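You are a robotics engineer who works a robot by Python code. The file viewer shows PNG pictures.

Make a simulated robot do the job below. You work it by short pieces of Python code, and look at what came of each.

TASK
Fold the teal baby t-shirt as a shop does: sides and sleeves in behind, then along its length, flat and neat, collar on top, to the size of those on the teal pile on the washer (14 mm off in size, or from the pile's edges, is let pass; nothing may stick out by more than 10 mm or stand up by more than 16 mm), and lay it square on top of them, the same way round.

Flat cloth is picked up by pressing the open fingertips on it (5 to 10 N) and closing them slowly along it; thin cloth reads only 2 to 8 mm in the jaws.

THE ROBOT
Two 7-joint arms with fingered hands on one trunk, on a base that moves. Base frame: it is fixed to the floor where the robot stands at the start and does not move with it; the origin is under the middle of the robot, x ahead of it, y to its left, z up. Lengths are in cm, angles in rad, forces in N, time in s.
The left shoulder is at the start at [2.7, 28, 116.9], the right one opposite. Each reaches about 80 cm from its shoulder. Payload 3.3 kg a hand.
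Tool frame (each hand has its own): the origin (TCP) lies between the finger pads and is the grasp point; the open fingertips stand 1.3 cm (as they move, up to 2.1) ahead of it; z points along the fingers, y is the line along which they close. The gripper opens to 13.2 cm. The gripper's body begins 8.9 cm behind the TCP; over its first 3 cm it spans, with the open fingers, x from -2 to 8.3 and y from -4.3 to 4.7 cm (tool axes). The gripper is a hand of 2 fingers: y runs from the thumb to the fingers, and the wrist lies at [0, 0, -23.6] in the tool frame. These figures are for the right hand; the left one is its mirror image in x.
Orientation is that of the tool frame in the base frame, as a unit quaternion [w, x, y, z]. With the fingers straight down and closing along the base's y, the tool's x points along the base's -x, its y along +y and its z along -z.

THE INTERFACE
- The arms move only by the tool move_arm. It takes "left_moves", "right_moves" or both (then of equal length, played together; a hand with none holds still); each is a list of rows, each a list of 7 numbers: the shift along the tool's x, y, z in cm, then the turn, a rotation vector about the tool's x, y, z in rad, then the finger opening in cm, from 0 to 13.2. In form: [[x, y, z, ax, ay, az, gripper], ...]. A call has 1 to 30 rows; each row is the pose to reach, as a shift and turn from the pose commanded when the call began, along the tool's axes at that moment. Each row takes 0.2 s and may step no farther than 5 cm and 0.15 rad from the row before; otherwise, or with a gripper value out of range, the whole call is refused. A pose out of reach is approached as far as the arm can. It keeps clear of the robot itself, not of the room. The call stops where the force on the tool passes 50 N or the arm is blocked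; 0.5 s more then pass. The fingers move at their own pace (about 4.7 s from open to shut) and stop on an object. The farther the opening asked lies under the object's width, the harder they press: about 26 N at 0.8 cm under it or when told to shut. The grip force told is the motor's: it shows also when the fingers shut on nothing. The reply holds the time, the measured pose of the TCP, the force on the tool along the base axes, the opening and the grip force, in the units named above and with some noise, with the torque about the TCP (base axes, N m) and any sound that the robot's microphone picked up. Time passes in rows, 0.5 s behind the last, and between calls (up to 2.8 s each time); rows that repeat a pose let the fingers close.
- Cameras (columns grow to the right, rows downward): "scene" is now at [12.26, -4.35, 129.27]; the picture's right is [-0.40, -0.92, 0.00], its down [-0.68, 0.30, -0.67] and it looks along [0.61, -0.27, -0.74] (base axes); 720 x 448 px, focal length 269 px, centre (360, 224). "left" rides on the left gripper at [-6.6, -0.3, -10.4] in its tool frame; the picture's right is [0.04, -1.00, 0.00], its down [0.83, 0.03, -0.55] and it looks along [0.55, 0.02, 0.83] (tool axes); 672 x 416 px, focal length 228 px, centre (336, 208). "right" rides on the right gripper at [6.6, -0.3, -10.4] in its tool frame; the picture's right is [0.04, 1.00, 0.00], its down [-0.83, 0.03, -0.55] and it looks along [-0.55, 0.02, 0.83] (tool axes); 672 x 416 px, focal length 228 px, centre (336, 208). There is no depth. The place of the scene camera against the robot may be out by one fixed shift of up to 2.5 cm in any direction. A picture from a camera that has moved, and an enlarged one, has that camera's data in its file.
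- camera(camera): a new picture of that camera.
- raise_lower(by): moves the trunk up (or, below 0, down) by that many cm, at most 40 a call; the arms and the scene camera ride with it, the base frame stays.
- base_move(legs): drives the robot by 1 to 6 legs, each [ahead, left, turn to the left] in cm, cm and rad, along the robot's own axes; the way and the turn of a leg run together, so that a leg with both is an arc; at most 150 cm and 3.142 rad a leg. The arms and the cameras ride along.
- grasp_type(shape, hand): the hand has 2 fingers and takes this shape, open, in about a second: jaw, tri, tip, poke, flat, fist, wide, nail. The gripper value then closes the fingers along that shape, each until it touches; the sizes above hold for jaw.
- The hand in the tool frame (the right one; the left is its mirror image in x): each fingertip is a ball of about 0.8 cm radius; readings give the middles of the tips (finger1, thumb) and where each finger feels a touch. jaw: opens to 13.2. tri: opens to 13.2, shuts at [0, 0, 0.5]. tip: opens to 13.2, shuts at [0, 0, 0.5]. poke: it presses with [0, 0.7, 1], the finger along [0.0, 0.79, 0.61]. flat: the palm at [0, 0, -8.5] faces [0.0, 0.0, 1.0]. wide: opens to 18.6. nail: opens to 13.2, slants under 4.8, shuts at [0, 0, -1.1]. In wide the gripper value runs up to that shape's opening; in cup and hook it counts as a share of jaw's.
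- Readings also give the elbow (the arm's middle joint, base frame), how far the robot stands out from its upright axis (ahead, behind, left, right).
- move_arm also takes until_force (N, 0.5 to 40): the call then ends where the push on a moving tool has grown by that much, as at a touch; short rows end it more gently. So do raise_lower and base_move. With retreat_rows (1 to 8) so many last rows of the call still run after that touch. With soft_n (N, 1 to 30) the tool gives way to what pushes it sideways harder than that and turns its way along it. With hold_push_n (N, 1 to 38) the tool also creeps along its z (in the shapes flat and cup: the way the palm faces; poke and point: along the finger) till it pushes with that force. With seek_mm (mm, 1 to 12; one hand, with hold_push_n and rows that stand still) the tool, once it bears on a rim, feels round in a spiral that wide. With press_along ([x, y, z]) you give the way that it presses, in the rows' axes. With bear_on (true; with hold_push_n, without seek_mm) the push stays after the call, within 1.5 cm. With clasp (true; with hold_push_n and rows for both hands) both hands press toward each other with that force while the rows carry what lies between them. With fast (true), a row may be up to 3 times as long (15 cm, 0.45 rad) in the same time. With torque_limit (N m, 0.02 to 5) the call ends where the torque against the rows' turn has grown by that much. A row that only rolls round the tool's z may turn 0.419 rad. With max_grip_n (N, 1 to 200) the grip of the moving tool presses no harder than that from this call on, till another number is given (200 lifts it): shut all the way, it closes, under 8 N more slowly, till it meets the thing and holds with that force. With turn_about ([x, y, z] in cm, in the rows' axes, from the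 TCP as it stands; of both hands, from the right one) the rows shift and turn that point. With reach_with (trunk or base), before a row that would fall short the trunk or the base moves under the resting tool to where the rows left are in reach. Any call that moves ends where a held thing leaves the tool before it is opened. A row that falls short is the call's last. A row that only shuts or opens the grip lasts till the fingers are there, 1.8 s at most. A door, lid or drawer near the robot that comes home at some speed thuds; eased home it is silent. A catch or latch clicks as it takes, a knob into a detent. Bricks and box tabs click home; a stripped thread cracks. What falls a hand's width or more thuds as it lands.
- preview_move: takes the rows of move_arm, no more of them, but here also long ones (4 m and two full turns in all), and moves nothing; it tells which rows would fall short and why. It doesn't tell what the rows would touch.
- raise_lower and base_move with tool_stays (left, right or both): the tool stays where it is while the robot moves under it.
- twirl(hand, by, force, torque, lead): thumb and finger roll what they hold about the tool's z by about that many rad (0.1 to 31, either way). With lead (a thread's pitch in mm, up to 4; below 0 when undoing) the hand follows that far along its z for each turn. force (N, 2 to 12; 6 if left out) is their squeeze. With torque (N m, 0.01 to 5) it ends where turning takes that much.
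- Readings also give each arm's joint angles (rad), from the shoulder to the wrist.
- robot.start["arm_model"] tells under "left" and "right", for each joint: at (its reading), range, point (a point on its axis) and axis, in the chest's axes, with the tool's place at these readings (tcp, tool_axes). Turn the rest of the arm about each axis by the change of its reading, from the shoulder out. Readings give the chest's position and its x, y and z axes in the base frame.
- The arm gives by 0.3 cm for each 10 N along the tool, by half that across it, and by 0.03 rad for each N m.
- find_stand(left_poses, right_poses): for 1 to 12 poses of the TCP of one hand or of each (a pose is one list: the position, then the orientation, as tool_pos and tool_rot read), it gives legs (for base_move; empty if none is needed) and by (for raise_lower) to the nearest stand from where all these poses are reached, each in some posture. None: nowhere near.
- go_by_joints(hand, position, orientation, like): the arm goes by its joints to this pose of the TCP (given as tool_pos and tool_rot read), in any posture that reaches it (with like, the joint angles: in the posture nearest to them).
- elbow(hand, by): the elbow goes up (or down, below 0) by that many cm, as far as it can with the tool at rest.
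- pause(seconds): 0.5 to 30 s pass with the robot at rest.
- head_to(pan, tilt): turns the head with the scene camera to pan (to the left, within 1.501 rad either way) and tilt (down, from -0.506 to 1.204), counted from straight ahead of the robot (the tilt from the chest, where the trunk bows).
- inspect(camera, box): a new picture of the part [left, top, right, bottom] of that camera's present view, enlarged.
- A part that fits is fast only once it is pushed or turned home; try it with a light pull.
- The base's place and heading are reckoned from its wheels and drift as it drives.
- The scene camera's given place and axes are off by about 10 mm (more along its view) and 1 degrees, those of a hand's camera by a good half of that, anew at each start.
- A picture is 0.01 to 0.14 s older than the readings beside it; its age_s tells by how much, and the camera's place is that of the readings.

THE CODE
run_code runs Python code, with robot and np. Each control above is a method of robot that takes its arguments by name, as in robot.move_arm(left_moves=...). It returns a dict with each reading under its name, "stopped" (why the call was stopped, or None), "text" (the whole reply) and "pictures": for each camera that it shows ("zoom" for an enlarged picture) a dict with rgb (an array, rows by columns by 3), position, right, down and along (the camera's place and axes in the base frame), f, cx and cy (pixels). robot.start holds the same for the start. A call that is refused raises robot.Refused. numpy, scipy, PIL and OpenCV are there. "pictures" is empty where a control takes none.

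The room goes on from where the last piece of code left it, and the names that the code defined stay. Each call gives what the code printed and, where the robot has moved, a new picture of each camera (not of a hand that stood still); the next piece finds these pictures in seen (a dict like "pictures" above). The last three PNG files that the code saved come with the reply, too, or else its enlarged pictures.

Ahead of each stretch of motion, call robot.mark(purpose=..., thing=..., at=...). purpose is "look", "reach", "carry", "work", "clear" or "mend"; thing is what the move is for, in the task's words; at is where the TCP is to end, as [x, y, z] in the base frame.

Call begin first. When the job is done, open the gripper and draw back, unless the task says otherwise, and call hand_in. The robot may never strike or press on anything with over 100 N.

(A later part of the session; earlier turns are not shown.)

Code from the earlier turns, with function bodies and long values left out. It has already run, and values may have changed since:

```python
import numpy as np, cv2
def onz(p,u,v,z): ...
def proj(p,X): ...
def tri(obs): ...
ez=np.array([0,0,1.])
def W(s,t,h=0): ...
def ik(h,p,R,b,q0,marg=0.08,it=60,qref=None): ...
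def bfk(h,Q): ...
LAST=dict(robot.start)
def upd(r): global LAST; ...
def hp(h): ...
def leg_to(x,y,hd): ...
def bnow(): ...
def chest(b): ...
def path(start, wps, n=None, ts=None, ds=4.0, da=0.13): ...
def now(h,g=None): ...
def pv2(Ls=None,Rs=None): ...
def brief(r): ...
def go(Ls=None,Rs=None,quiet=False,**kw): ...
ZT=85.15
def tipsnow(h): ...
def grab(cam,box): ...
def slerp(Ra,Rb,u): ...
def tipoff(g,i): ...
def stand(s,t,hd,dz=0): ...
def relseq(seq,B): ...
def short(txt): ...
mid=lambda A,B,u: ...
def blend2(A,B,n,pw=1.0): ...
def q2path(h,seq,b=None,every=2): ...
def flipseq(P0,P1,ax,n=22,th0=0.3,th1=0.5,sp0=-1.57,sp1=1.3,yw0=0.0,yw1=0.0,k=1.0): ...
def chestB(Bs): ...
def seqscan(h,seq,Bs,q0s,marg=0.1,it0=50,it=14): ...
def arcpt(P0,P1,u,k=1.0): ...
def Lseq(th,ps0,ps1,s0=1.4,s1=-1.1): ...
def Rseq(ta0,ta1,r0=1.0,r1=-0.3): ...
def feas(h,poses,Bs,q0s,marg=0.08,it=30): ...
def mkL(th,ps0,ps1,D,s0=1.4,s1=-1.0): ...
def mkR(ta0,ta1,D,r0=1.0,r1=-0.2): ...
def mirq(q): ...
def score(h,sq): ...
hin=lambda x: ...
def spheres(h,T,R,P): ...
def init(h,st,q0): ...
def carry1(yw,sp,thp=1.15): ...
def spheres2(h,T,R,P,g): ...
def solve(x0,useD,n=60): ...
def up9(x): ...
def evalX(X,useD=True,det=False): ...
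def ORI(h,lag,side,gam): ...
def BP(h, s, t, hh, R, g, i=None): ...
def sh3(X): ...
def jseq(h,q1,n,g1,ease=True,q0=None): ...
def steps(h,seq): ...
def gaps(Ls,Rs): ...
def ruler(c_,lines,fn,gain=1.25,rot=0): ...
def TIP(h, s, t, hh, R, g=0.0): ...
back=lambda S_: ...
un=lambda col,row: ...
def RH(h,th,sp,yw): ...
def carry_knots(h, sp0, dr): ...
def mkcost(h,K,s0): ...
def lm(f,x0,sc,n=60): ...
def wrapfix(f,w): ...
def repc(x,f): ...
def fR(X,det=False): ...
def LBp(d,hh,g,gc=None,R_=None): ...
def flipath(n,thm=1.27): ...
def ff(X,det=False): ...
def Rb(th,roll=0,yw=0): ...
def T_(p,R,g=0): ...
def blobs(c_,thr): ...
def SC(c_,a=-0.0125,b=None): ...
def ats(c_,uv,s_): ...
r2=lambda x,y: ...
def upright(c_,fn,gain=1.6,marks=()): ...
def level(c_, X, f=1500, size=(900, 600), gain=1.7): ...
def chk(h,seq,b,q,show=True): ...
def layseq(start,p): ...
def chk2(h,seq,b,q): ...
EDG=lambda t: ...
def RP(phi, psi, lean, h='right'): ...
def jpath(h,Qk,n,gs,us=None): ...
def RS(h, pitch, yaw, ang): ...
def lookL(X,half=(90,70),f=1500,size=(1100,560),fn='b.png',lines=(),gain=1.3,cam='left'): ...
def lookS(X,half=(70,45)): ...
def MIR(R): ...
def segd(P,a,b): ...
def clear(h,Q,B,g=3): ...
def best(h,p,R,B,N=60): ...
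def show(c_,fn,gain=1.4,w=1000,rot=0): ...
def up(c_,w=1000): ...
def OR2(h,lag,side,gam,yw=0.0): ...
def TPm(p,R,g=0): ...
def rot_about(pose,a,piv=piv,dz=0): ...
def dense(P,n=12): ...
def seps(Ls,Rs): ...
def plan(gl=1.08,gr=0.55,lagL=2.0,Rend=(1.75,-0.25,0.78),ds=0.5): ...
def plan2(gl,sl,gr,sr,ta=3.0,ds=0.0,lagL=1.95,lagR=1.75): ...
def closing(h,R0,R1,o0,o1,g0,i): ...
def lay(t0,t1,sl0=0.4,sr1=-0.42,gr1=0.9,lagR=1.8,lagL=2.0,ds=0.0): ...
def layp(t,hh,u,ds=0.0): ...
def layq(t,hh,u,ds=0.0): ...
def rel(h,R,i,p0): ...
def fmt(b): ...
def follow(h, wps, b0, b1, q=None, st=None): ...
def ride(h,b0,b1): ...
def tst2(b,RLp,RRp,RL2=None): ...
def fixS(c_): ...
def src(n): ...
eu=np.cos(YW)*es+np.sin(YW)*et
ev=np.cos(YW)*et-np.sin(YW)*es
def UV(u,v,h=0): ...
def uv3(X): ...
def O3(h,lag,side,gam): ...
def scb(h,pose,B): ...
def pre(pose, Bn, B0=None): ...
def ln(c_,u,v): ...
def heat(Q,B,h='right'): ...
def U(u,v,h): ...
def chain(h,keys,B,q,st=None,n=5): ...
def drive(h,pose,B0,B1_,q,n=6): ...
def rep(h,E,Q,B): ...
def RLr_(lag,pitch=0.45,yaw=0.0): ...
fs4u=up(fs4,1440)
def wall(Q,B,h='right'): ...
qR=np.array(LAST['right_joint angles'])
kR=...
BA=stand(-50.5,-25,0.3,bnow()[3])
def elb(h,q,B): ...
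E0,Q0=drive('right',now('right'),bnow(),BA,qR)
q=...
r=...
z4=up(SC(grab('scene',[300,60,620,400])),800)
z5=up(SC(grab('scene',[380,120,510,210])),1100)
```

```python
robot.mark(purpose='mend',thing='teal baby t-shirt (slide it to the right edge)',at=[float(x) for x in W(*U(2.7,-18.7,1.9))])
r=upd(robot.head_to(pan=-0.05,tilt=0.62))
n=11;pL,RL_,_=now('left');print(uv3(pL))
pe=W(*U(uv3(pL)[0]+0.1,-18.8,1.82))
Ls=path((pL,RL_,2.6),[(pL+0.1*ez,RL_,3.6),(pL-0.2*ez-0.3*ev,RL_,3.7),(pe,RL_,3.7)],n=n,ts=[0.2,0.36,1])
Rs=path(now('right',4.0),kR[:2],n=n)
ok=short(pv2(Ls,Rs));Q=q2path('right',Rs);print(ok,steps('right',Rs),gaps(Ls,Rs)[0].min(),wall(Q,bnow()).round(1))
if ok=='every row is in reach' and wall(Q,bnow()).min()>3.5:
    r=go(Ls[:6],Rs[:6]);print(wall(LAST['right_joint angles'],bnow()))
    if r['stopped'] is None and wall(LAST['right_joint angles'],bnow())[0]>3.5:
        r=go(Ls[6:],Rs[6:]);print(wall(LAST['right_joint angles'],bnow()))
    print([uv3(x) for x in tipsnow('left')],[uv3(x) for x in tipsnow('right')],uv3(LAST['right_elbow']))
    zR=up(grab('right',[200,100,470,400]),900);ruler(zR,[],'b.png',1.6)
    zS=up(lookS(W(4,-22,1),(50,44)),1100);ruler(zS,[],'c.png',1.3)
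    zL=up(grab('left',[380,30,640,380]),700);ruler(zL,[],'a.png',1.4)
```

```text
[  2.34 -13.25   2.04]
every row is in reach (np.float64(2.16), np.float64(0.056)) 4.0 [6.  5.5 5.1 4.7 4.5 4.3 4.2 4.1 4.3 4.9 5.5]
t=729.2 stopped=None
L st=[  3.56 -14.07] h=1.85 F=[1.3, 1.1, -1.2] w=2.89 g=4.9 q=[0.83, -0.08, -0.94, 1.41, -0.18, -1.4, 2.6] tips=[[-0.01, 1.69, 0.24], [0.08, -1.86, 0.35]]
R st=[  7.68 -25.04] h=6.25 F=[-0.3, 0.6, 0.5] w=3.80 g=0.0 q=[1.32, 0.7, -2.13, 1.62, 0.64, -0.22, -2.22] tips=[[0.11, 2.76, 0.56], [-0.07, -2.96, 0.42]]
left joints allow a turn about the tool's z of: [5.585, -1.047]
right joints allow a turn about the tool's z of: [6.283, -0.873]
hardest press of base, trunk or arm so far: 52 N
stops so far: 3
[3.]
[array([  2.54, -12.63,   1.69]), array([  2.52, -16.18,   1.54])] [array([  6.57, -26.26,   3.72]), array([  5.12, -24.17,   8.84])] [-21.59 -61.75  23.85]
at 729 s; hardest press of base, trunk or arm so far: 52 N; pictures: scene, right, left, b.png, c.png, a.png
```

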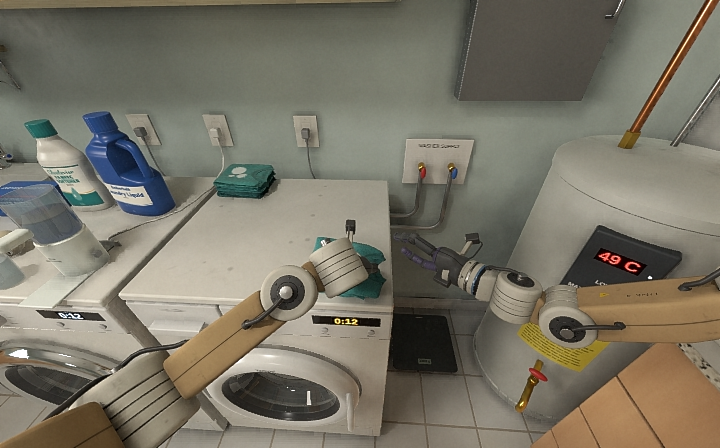

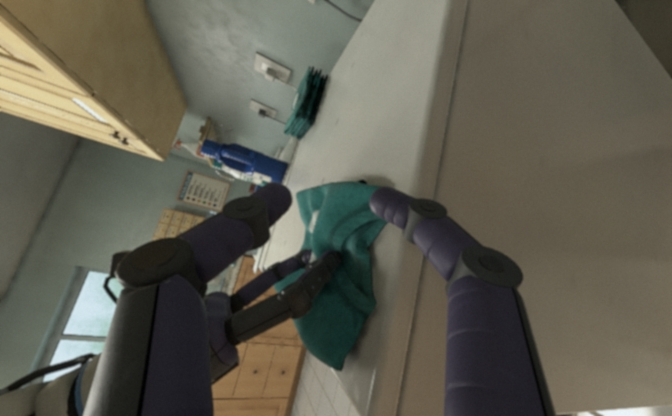

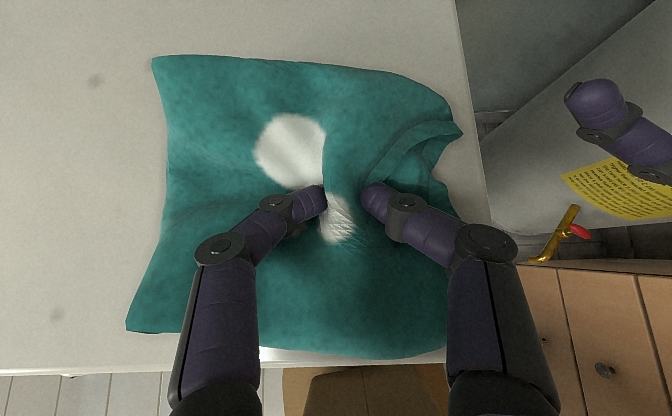

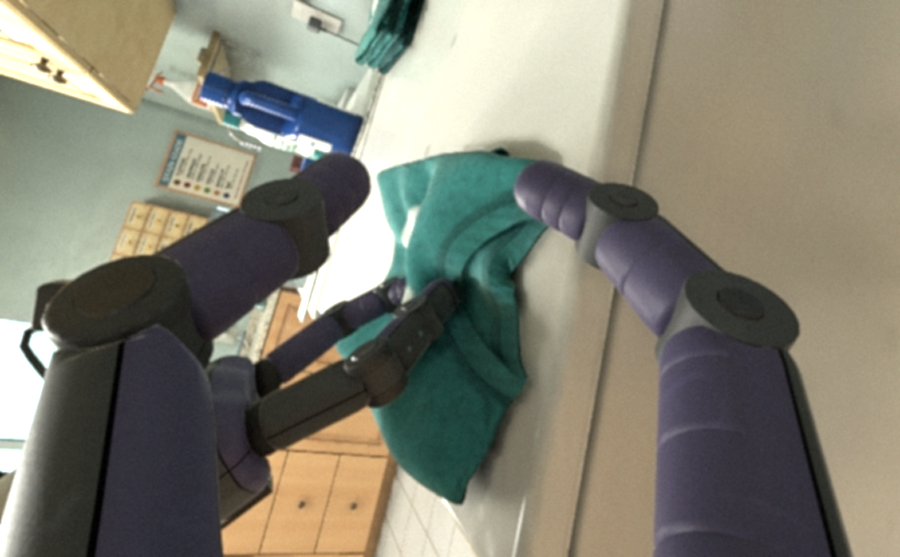

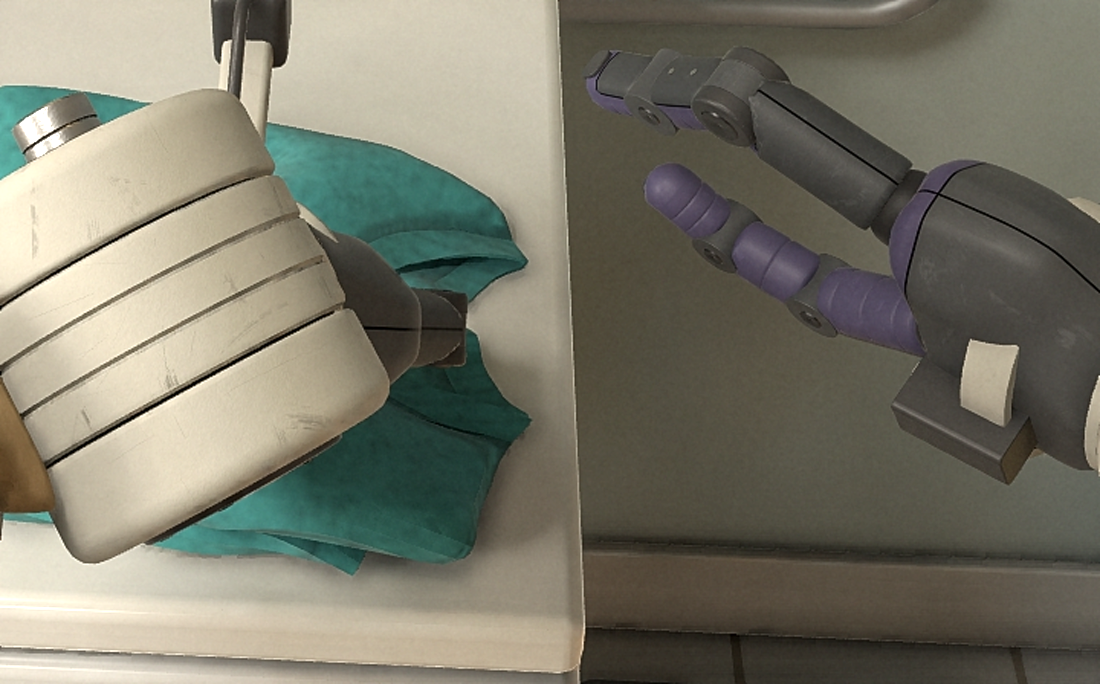

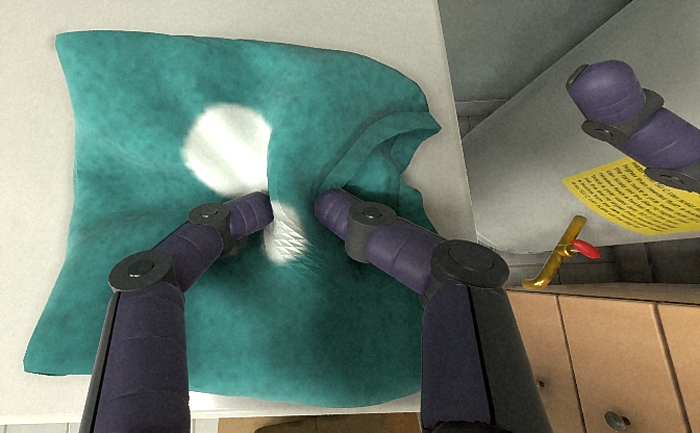

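```python
RR0=O3('right',0.35,-0.1,1.0)
n=10;pL,RL_,_=now('left');pe=W(*U(uv3(pL)[0]+0.1,-18.7,2.0))
Ls=path((pL,RL_,3.7),[(pL+0.75*ez,RL_,4.0),(pL+0.6*ez-0.1*ev,RL_,4.2),(pL+0.15*ez-0.4*ev,RL_,4.3),(pe,RL_,4.4)],n=n,ts=[0.2,0.3,0.5,1])
Ls=[(p,R,4.3) for p,R,g in Ls]
Rs=path(now('right',4.5),[BP('right',*U(5.2,-26.4,0.0),slerp(hp('right')[1],RR0,0.9),5.5),BP('right',*U(5.0,-26.6,-2.8),RR0,5.5)],n=n)
ok=short(pv2(Ls,Rs));Q=q2path('right',Rs);print(ok,steps('right',Rs),gaps(Ls,Rs)[0],wall(Q,bnow()).round(1),Q[-1].round(2),uv3(Rs[-1][0]+RR0@tipoff(5.5,1)))
```

```text
every row is in reach (np.float64(1.23), np.float64(0.035)) [6.6 6.3 6.1 5.9 5.6 5.1 4.5 3.6 2.3 0.9] [3.2 3.4 3.7 4.  4.5 5.  5.6 6.  6.5 7.1] [ 1.04  0.53 -2.08  1.51  0.95 -0.48 -2.36] [  4.29 -24.18   3.84]
at 729 s; hardest press of base, trunk or arm so far: 52 N; pictures: scene
```

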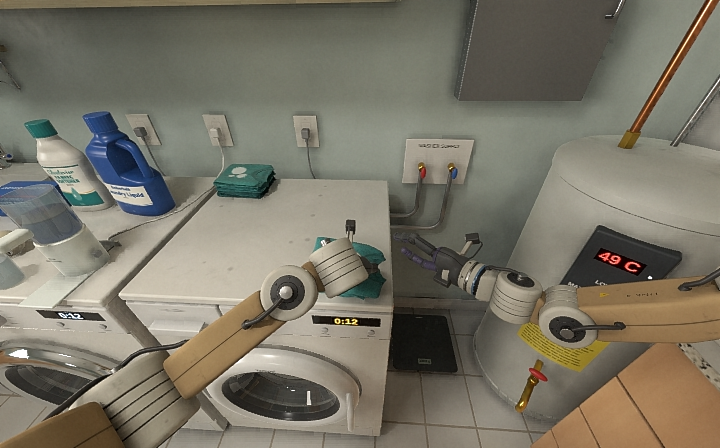

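```python
for gam in (0.6,0.75,0.9,1.0):
  for lagL,yw in ((0.15,-0.02),(0.6,-0.02),(0.6,-0.15)):
    Lq=path(now('left',3),[BP('left',*U(-3.2,-25,-0.2),RLr_(lagL,0.45,yw),2.0)],n=8);Rq=path(now('right',3),[BP('right',*U(8.4,-25.2,-0.3),O3('right',0.35,-0.1,gam),2.0)],n=8)
    E,Q=chk2('left',Lq,bnow(),np.array(LAST['left_joint angles']))
    print(gam,lagL,yw,'gap',gaps(Lq,Rq)[0][-1],'wall',wall(q2path('right',Rq),bnow())[-1].round(1),E[-1].round(1),Q[-1].round(2))
```

```text
0.6 0.15 -0.02 gap 5.0 wall 5.8 0.0 [ 1.24 -0.22 -1.83  1.38 -0.4  -1.34  2.29]
0.6 0.6 -0.02 gap 6.1 wall 5.8 0.0 [ 1.2  -0.16 -1.84  1.42 -0.19 -1.36  2.53]
0.6 0.6 -0.15 gap 6.0 wall 5.8 0.0 [ 1.26 -0.09 -1.91  1.5  -0.12 -1.23  2.49]
0.75 0.15 -0.02 gap 3.6 wall 6.0 0.0 [ 1.24 -0.22 -1.83  1.38 -0.4  -1.34  2.29]
0.75 0.6 -0.02 gap 4.4 wall 6.0 0.0 [ 1.2  -0.16 -1.84  1.42 -0.19 -1.36  2.53]
0.75 0.6 -0.15 gap 4.4 wall 6.0 0.0 [ 1.26 -0.09 -1.91  1.5  -0.12 -1.23  2.49]
0.9 0.15 -0.02 gap 1.3 wall 7.1 0.0 [ 1.24 -0.22 -1.83  1.38 -0.4  -1.34  2.29]
0.9 0.6 -0.02 gap 2.8 wall 7.1 0.0 [ 1.2  -0.16 -1.84  1.42 -0.19 -1.36  2.53]
0.9 0.6 -0.15 gap 2.8 wall 7.1 0.0 [ 1.26 -0.09 -1.91  1.5  -0.12 -1.23  2.49]
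1.0 0.15 -0.02 gap -0.3 wall 8.3 0.0 [ 1.24 -0.22 -1.83  1.38 -0.4  -1.34  2.29]
1.0 0.6 -0.02 gap 1.7 wall 8.3 0.0 [ 1.2  -0.16 -1.84  1.42 -0.19 -1.36  2.53]
1.0 0.6 -0.15 gap 1.7 wall 8.3 0.0 [ 1.26 -0.09 -1.91  1.5  -0.12 -1.23  2.49]
at 729 s; hardest press of base, trunk or arm so far: 52 N; pictures: none, as the robot has not moved
```

```python
RR0=O3('right',0.25,-0.1,0.75)
Rs=path(now('right',4.5),[BP('right',*U(7.8,-26.5,0.0),slerp(hp('right')[1],RR0,0.5),5.5),BP('right',*U(8.2,-26.6,-3.0),RR0,5.5)],n=7)
Rs+=[Rs[-1]]*3
ok=short(pv2(Ls,Rs));Q=q2path('right',Rs);print(ok,steps('right',Rs),gaps(Ls,Rs)[0].min(),wall(Q,bnow()).round(1))
if ok=='every row is in reach' and wall(Q,bnow()).min()>=2.9:
    r=go(Ls,Rs);print(wall(LAST['right_joint angles'],bnow()),[uv3(x) for x in tipsnow('left')],[uv3(x) for x in tipsnow('right')])
    zR=up(grab('right',[200,100,470,400]),900);ruler(zR,[],'b.png',1.6)
    zS=up(lookS(W(4,-22,1),(50,44)),1100);ruler(zS,[],'c.png',1.3)
    zL=up(grab('left',[380,30,640,380]),700);ruler(zL,[],'a.png',1.4)
```

```text
every row is in reach (np.float64(0.91), np.float64(0.026)) 4.1 [3.5 3.9 4.4 4.8 5.2 5.7 6.1 6.1 6.1 6.1]
t=731.9 stopped=None
L st=[  4.   -18.49] h=2.06 F=[1.2, 1.0, -1.3] w=4.35 g=0.1 q=[0.89, -0.19, -1.02, 1.26, -0.12, -1.39, 2.62] tips=[[-0.01, 3.02, 0.52], [0.04, -2.96, 0.52]]
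R st=[  9.69 -25.3 ] h=0.45 F=[-0.1, 0.4, 0.7] w=5.38 g=0.1 q=[1.12, 0.58, -2.04, 1.3, 0.71, -0.07, -2.01] tips=[[0.03, 3.58, 0.52], [-0.02, -3.61, 0.53]]
left joints allow a turn about the tool's z of: [4.014, -0.349]
right joints allow a turn about the tool's z of: [6.283, -1.222]
hardest press of base, trunk or arm so far: 52 N
stops so far: 3
[5.8] [array([  2.81, -15.75,   1.71]), array([  2.74, -21.72,   1.64])] [array([  8.22, -26.55,  -3.06]), array([  7.51, -24.75,   3.87])]
at 732 s; hardest press of base, trunk or arm so far: 52 N; pictures: scene, right, left, b.png, c.png, a.png
```

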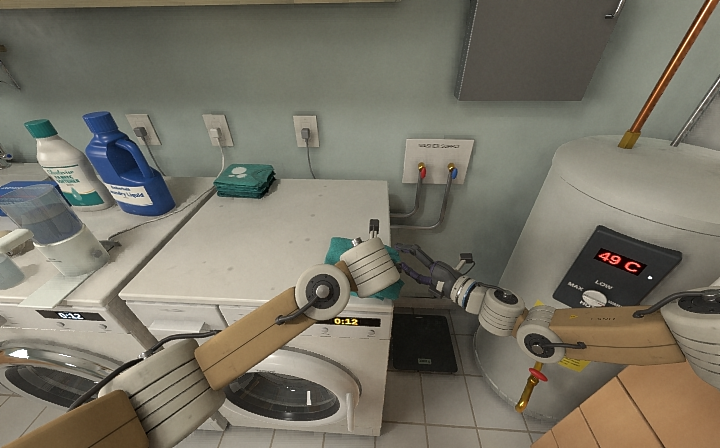

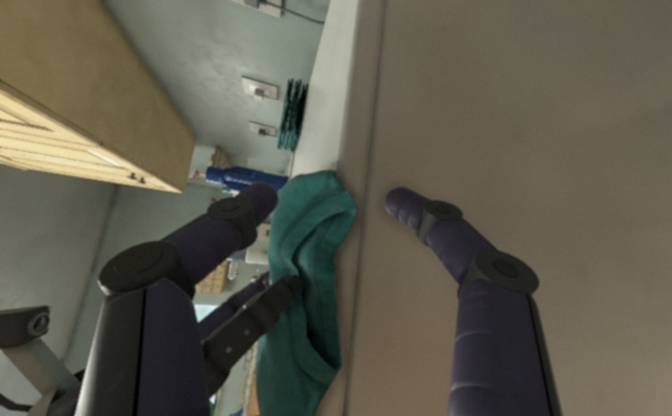

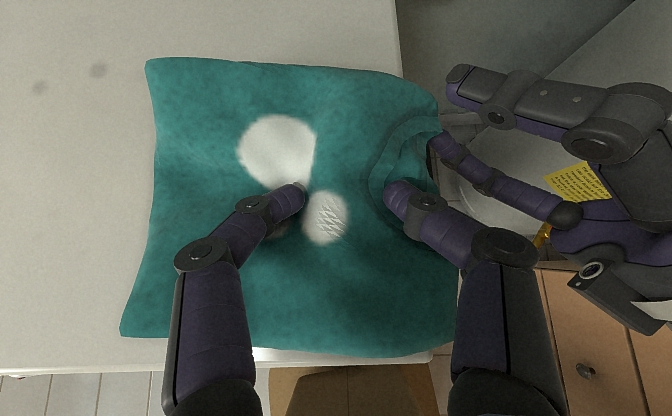

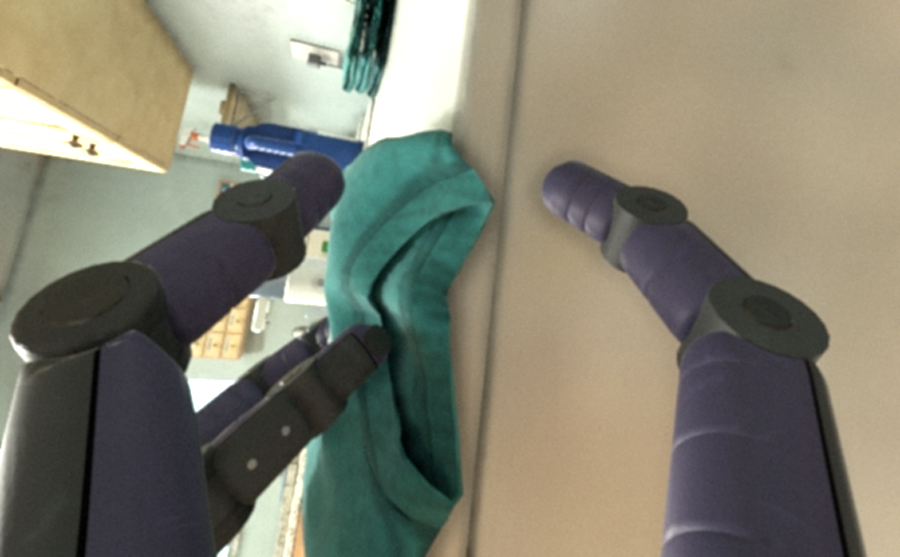

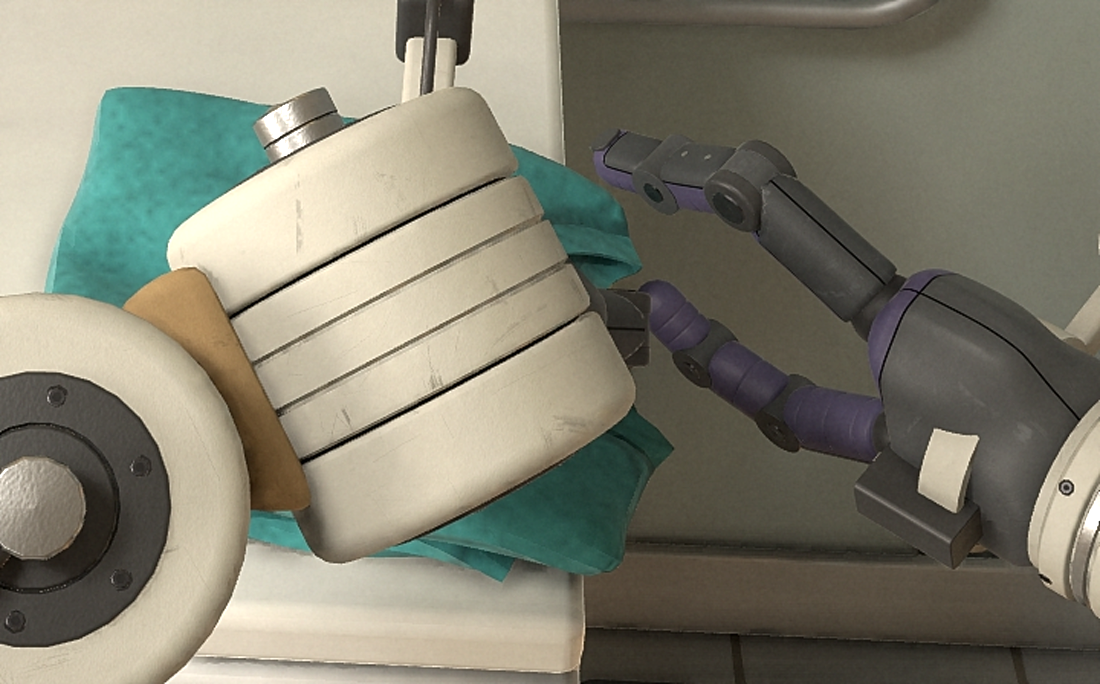

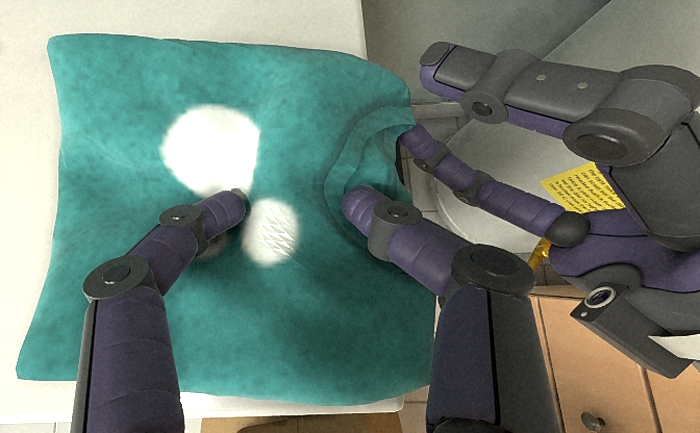

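```python
def tuv(o): X,e=tri(o);return uv3(X),e.round(2)
print('far neck',tuv([(zR,493,203),(zL,417,124),(zS,641,271)]),tuv([(zR,493,203),(zL,417,124)]))
print('far corner',tuv([(zR,452,135),(zL,408,88),(zS,625,212)]),tuv([(zR,452,135),(zL,408,88)]))
print('near neck',tuv([(zR,461,495),(zS,673,447)]))
print('near corner',uv3(onz(zS,618,570,ZT+0.0)),'near hem',uv3(onz(zS,503,581,ZT+0.2)))
print('edge',[uv3(onz(zL,u,v,ZT-0.6)) for u,v in [(362,10),(366,55),(402,405)]],[uv3(onz(zS,u,v,ZT-0.6)) for u,v in [(560,20),(564,150),(583,620)]])
print('right ball in S',proj(zS,tipsnow('right')[0]),'in L',proj(zL,tipsnow('right')[0]))
```

```text
far neck (array([  7.61, -25.54,  -0.91]), array([0.2 , 0.52, 0.45])) (array([  7.64, -25.97,  -0.81]), array([0.24, 0.24]))
far corner (array([  9.34, -24.92,   0.19]), array([0.15, 0.34, 0.44])) (array([  9.4 , -25.23,   0.33]), array([0.02, 0.02]))
near neck (array([  0.03, -25.77,  -0.86]), array([0.17, 0.17]))
near corner [ -4.86 -23.87   0.  ] near hem [ -5.56 -20.79   0.2 ]
edge [array([ 15.54, -23.53,  -0.6 ]), array([ 12.38, -23.49,  -0.6 ]), array([ -6.42, -23.46,  -0.6 ])] [array([ 19.8 , -22.69,  -0.6 ]), array([ 12.69, -22.73,  -0.6 ]), array([ -6.07, -22.95,  -0.6 ])]
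right ball in S [679.76348733 302.04925298] in L [409.45427751 137.21097202]
at 732 s; hardest press of base, trunk or arm so far: 52 N; pictures: none, as the robot has not moved
```

```python
pL,RL_,_=now('left')
wp=[(-26.0,-3.1,5.0,4.7),(-25.3,-3.15,4.5,4.2),(-24.8,-3.0,4.0,3.7),(-24.7,-2.4,3.5,3.2),(-24.65,-1.6,3.0,2.7),(-24.6,-0.8,2.5,2.2),(-24.5,-0.1,2.0,1.7),(-24.35,0.35,1.5,1.25),(-24.25,0.6,1.0,0),(-24.2,0.7,0.55,0),(-24.2,0.75,0.3,0),(-24.2,0.8,0.25,0),(-24.2,0.8,0.25,0),(-24.2,0.8,0.25,0)]
Rs=[BP('right',*U(8.3+0.02*i,v_,h_),RR0,ge)[:2]+(gc,) for i,(v_,h_,ge,gc) in enumerate(wp)]
Ls=[(pL-min(1.0,0.35*(i+1))*ev,RL_,4.4) for i in range(len(Rs))]
ok=short(pv2(Ls,Rs));print(ok,gaps(Ls,Rs)[0].min(),wall(q2path('right',Rs),bnow()).min())
if ok=='every row is in reach':
    robot.mark(purpose='mend',thing='teal baby t-shirt (far shoulder)',at=[float(x) for x in Rs[-1][0]])
    r=go(Ls,Rs,max_grip_n=18);print(wall(LAST['right_joint angles'],bnow()),[uv3(x) for x in tipsnow('right')],np.linalg.norm(np.subtract(*tipsnow('right'))))
    zR=up(grab('right',[240,130,440,416]),700);ruler(zR,[],'b.png',1.6)
    zS=up(lookS(W(4,-22,1),(50,44)),1100);ruler(zS,[],'c.png',1.3)
    zL=up(grab('left',[340,30,560,200]),900);ruler(zL,[],'a.png',1.4)
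```

```text
every row is in reach 2.1 6.599999999999994
t=735.4 stopped=None
L st=[  4.13 -19.45] h=2.01 F=[1.4, 1.0, -0.7] w=4.39 g=0.2 q=[0.9, -0.22, -1.04, 1.22, -0.1, -1.37, 2.62] tips=[[-0.01, 3.02, 0.52], [0.04, -2.96, 0.52]]
R st=[ 10.18 -23.59] h=1.67 F=[-0.3, 0.5, 0.5] w=0.84 g=18.3 q=[1.15, 0.56, -2.02, 1.3, 0.66, -0.09, -2.0] tips=[[0.07, 0.53, 0.27], [-0.06, -0.96, 0.33]]
left joints allow a turn about the tool's z of: [3.316, 0.0]
right joints allow a turn about the tool's z of: [6.283, -1.222]
hardest press of base, trunk or arm so far: 52 N
stops so far: 3
[6.6] [array([  8.43, -24.35,   1.14]), array([  8.23, -23.86,   2.54])] 1.4968633872200887
at 735 s; hardest press of base, trunk or arm so far: 52 N; pictures: scene, right, left, b.png, c.png, a.png
```

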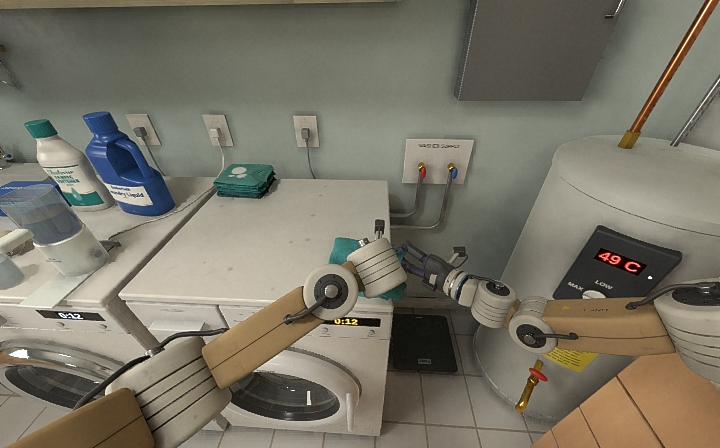

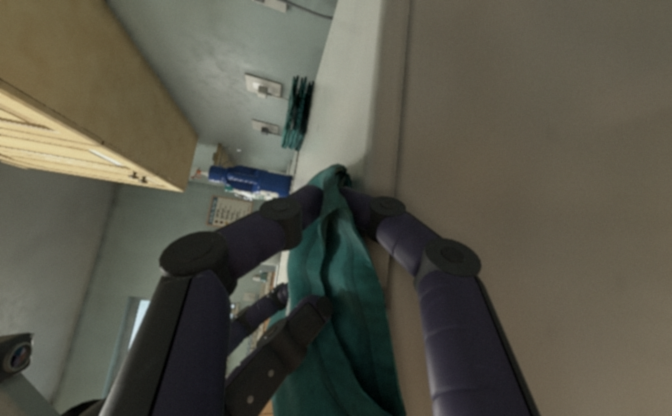

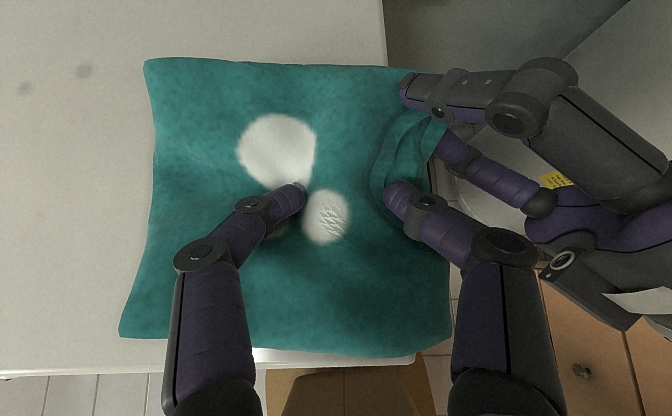

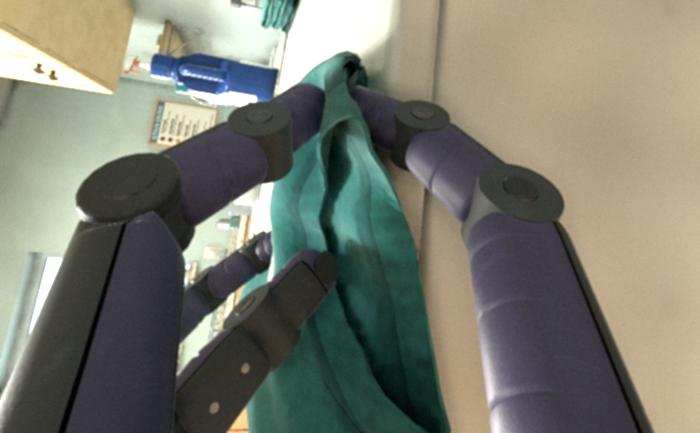

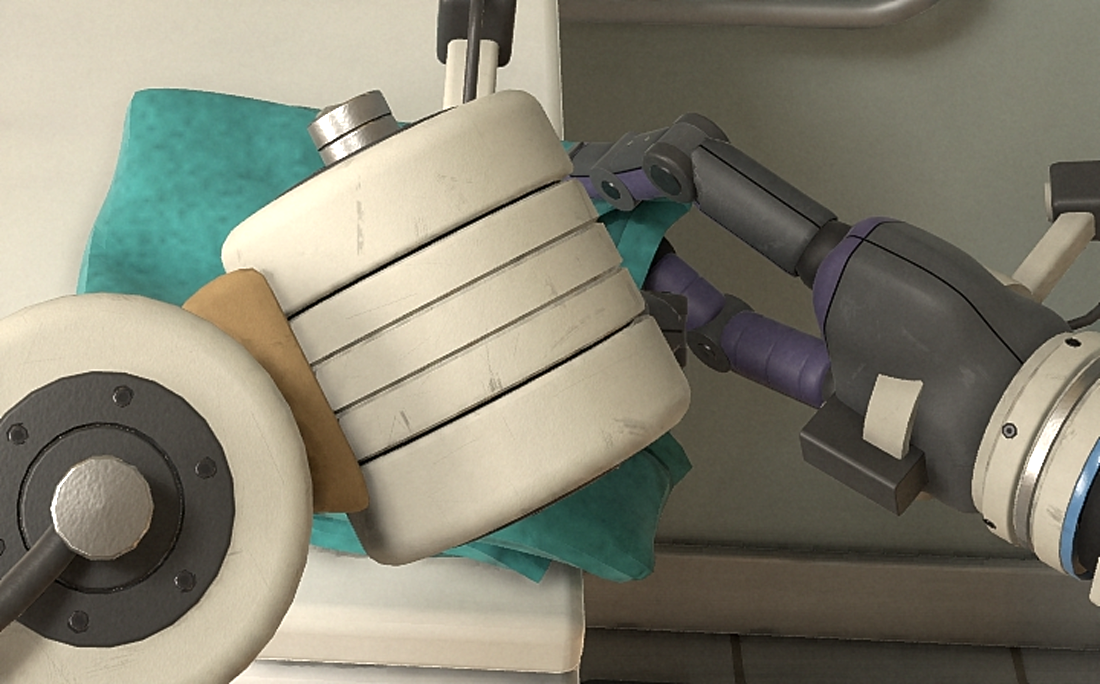

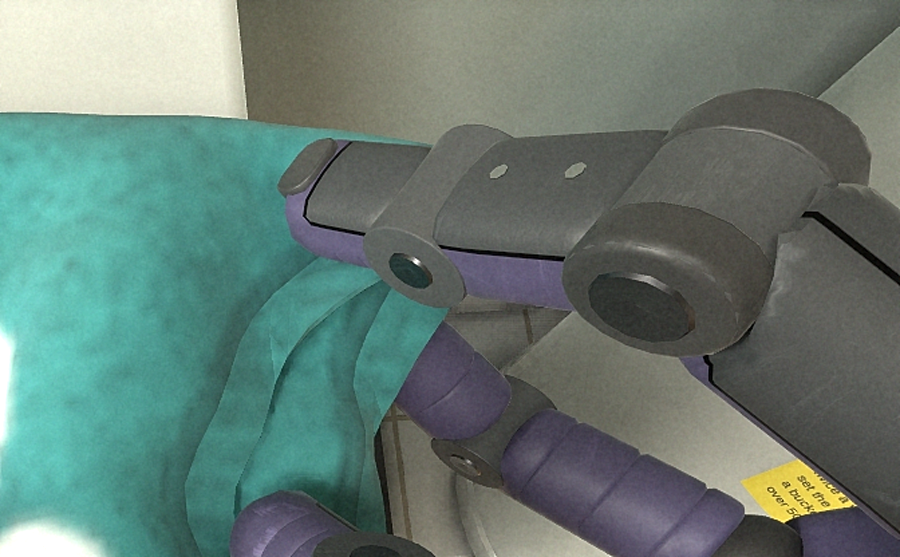

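```python
print('near corner',uv3(onz(zS,648,577,ZT-0.3)),'near neck',uv3(onz(zS,692,467,ZT-1.4)),'near hem',uv3(onz(zS,541,582,ZT+0.2)))
pL,RL_,_=now('left')
for yw,lag,pit in ((0.03,0.35,0.48),(-0.05,0.45,0.5),(-0.12,0.5,0.55)):
    RLa=RLr_(lag,pit,yw)
    K=[(pL+2.5*ez-1.0*eu,slerp(RL_,RLa,0.1),4.4),BP('left',*U(-7.0,-24.0,3.6),slerp(RL_,RLa,0.65),4.4),BP('left',*U(-8.3,-25.0,-0.6),RLa,4.4),BP('left',*U(-7.0,-25.0,-2.7),RLa,4.4),BP('left',*U(-3.2,-24.9,-2.8),RLa,4.4)]
    Ls=path(now('left',4.4),K,n=18,ts=[2,8,12,14.5,18])
    print(yw,short(pv2(Ls)),steps('left',Ls),gaps(Ls,[now('right',0)]*len(Ls))[0].min(),q2path('left',Ls)[:,1].min().round(2),uv3(Ls[-1][0]+RLa@tipoff(4.4,0)))
```

```text
near corner [ -4.81 -24.7   -0.3 ] near neck [-2.000e-02 -2.628e+01 -1.400e+00] near hem [ -5.53 -21.81   0.2 ]
0.03 every row is in reach (np.float64(1.69), np.float64(0.118)) 2.8 -0.22 [ -0.49 -22.99   2.2 ]
-0.05 every row is in reach (np.float64(1.67), np.float64(0.113)) 2.8 -0.21 [ -0.28 -22.66   1.94]
-0.12 every row is in reach (np.float64(1.64), np.float64(0.112)) 2.8 -0.21 [  0.08 -22.64   1.69]
at 735 s; hardest press of base, trunk or arm so far: 52 N; pictures: scene
```

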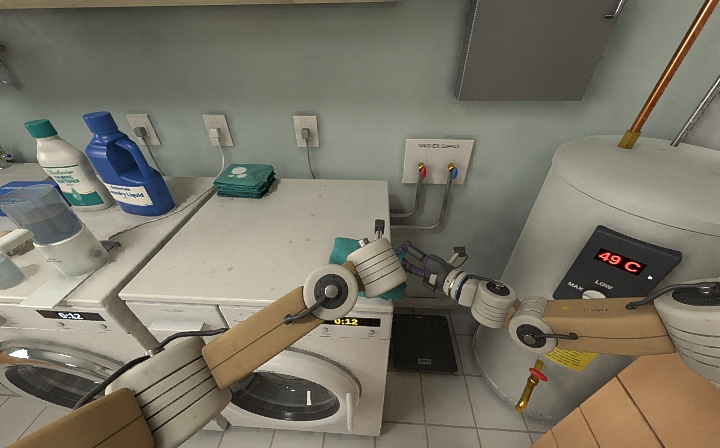

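```python
RLa=RLr_(0.35,0.48,0.03)
K=[(pL+2.5*ez-1.0*eu,slerp(RL_,RLa,0.1),4.6),BP('left',*U(-7.0,-24.0,3.6),slerp(RL_,RLa,0.65),5.0),BP('left',*U(-8.3,-25.0,-0.4),RLa,5.0),BP('left',*U(-6.8,-24.9,-2.1),RLa,5.0),BP('left',*U(-3.4,-24.75,-2.1),RLa,5.0)]
Ls=path(now('left',4.4),K,n=17,ts=[2,8,11.5,14,17]);ok=short(pv2(Ls));print(ok,steps('left',Ls))
if ok=='every row is in reach':
    robot.mark(purpose='mend',thing='teal baby t-shirt (near shoulder)',at=[float(x) for x in Ls[-1][0]])
    r=go(Ls,None);print([uv3(x) for x in tipsnow('left')])
    zL=up(grab('left',[220,90,460,290]),900);ruler(zL,[],'a.png',1.5)
    zS=up(lookS(W(0,-22,1),(40,36)),1000);ruler(zS,[],'c.png',1.3)
```

```text
every row is in reach (np.float64(1.65), np.float64(0.128))
t=739.3 stopped=None
L st=[ -0.28 -23.77] h=0.91 F=[2.0, 1.3, -2.1] w=4.96 g=0.1 q=[1.18, -0.19, -1.77, 1.37, -0.33, -1.37, 2.37] tips=[[0.04, 3.31, 0.45], [-0.05, -3.32, 0.52]]
R st=[ 10.19 -23.59] h=1.68 F=[-0.3, 0.5, 0.5] w=0.84 g=18.3 q=[1.15, 0.56, -2.02, 1.3, 0.66, -0.09, -2.01] tips=[[0.07, 0.53, 0.27], [-0.06, -0.96, 0.33]]
left joints allow a turn about the tool's z of: [0.873, -1.745]
hardest press of base, trunk or arm so far: 52 N
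stops so far: 3
[array([ -0.41, -22.57,   3.45]), array([ -3.32, -24.8 ,  -2.08])]
at 739 s; hardest press of base, trunk or arm so far: 52 N; pictures: scene, left, a.png, c.png
```

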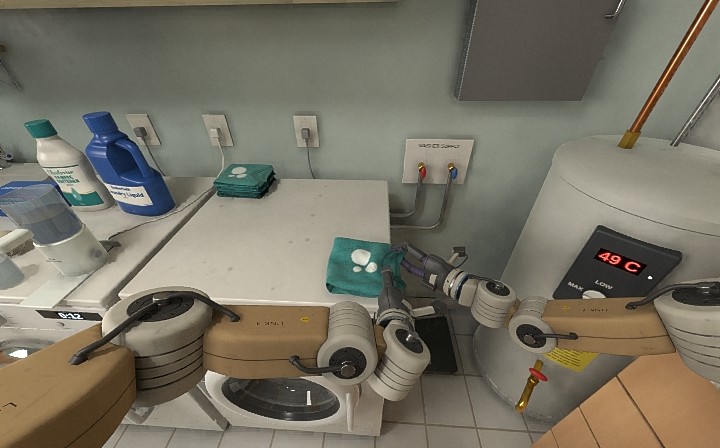

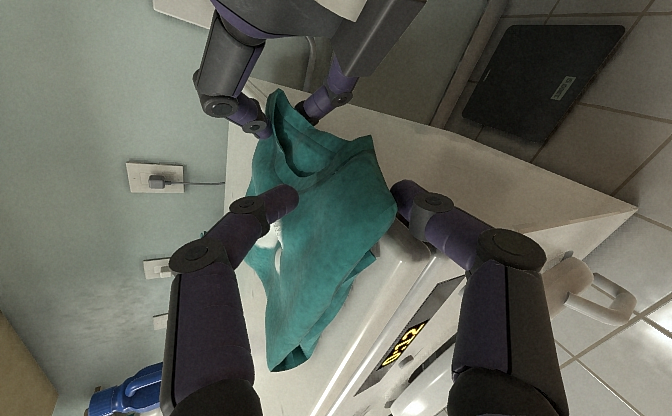

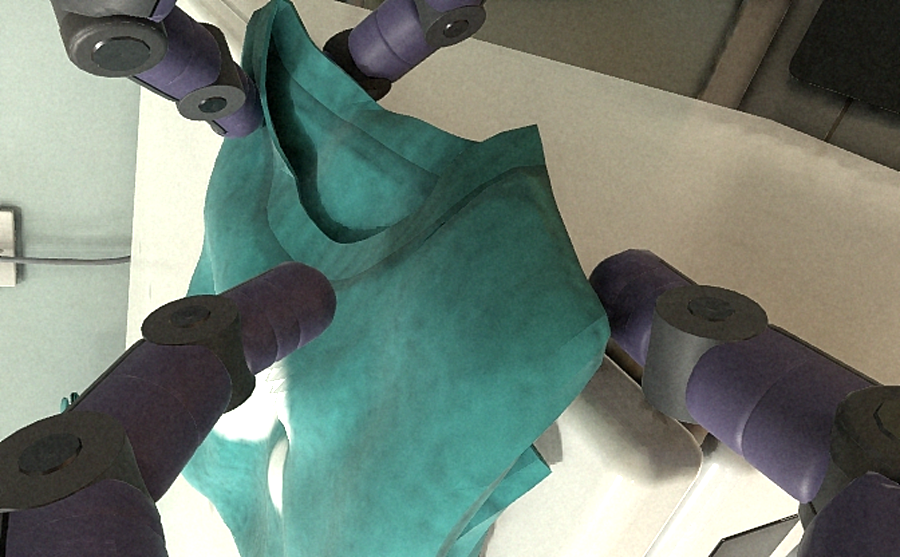

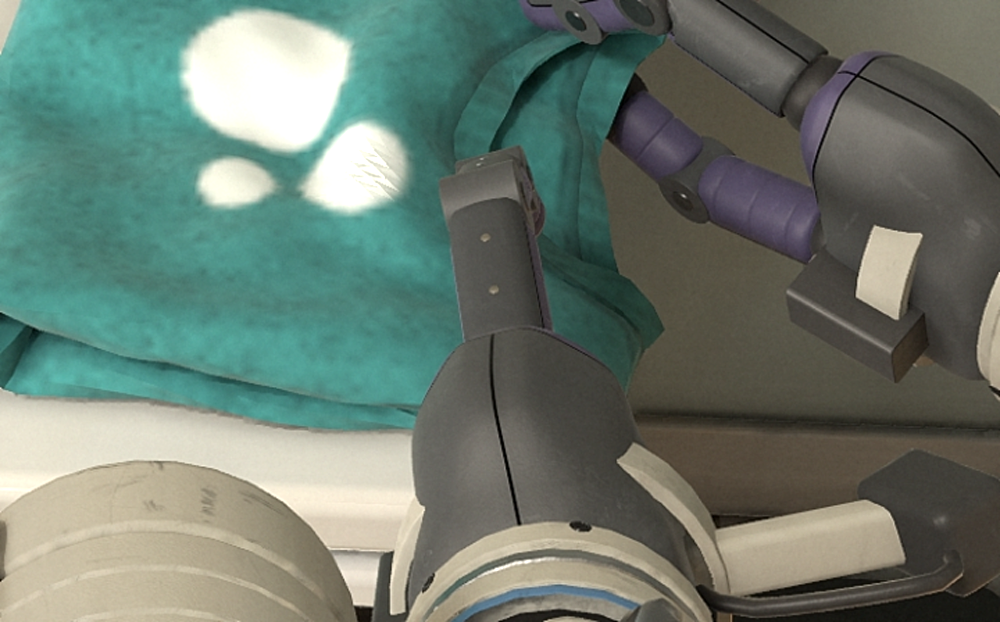

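```python
wp=[(-3.1,-24.7,-1.9,4.6,4.4),(-2.9,-24.65,-1.5,4.1,3.9),(-2.8,-24.6,-1.0,3.6,3.3),(-2.75,-24.55,-0.5,3.05,2.8),(-2.7,-24.45,-0.05,2.5,2.2),(-2.65,-24.35,0.3,2.0,1.7),(-2.6,-24.25,0.55,1.5,1.25),(-2.55,-24.2,0.7,1.0,0),(-2.5,-24.15,0.8,0.55,0),(-2.5,-24.15,0.85,0.3,0),(-2.5,-24.15,0.9,0.25,0),(-2.5,-24.15,0.9,0.25,0),(-2.5,-24.15,0.9,0.25,0)]
Ls=[BP('left',*U(u_,v_,h_),RLa,ge)[:2]+(gc,) for u_,v_,h_,ge,gc in wp];ok=short(pv2(Ls));print(ok)
if ok=='every row is in reach':
    r=go(Ls,None,max_grip_n=18);print([uv3(x) for x in tipsnow('left')],np.linalg.norm(np.subtract(*tipsnow('left'))))
    zL=up(grab('left',[220,90,460,290]),900);ruler(zL,[],'a.png',1.5)
    zR=up(grab('right',[240,130,440,416]),700);ruler(zR,[],'b.png',1.6)
```

```text
every row is in reach
t=742.5 stopped=None
L st=[ -0.49 -23.99] h=1.88 F=[2.0, 1.4, -2.1] w=1.01 g=17.5 q=[1.2, -0.19, -1.72, 1.4, -0.44, -1.39, 2.43] tips=[[-0.09, 0.72, 0.18], [0.02, -0.98, 0.26]]
R st=[ 10.19 -23.6 ] h=1.68 F=[-0.5, 0.5, 0.4] w=0.84 g=17.7 q=[1.16, 0.56, -2.02, 1.31, 0.66, -0.09, -2.01] tips=[[0.07, 0.53, 0.27], [-0.06, -0.96, 0.33]]
left_mean force: [1.97, 1.36, -2.08]
right_mean force: [-0.42, 0.51, 0.33]
left joints allow a turn about the tool's z of: [0.873, -1.745]
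hardest press of base, trunk or arm so far: 52 N
stops so far: 3
[array([ -2.03, -23.73,   2.42]), array([ -2.74, -24.17,   0.94])] 1.7054324964653358
at 743 s; hardest press of base, trunk or arm so far: 52 N; pictures: scene, left, a.png, b.png
```

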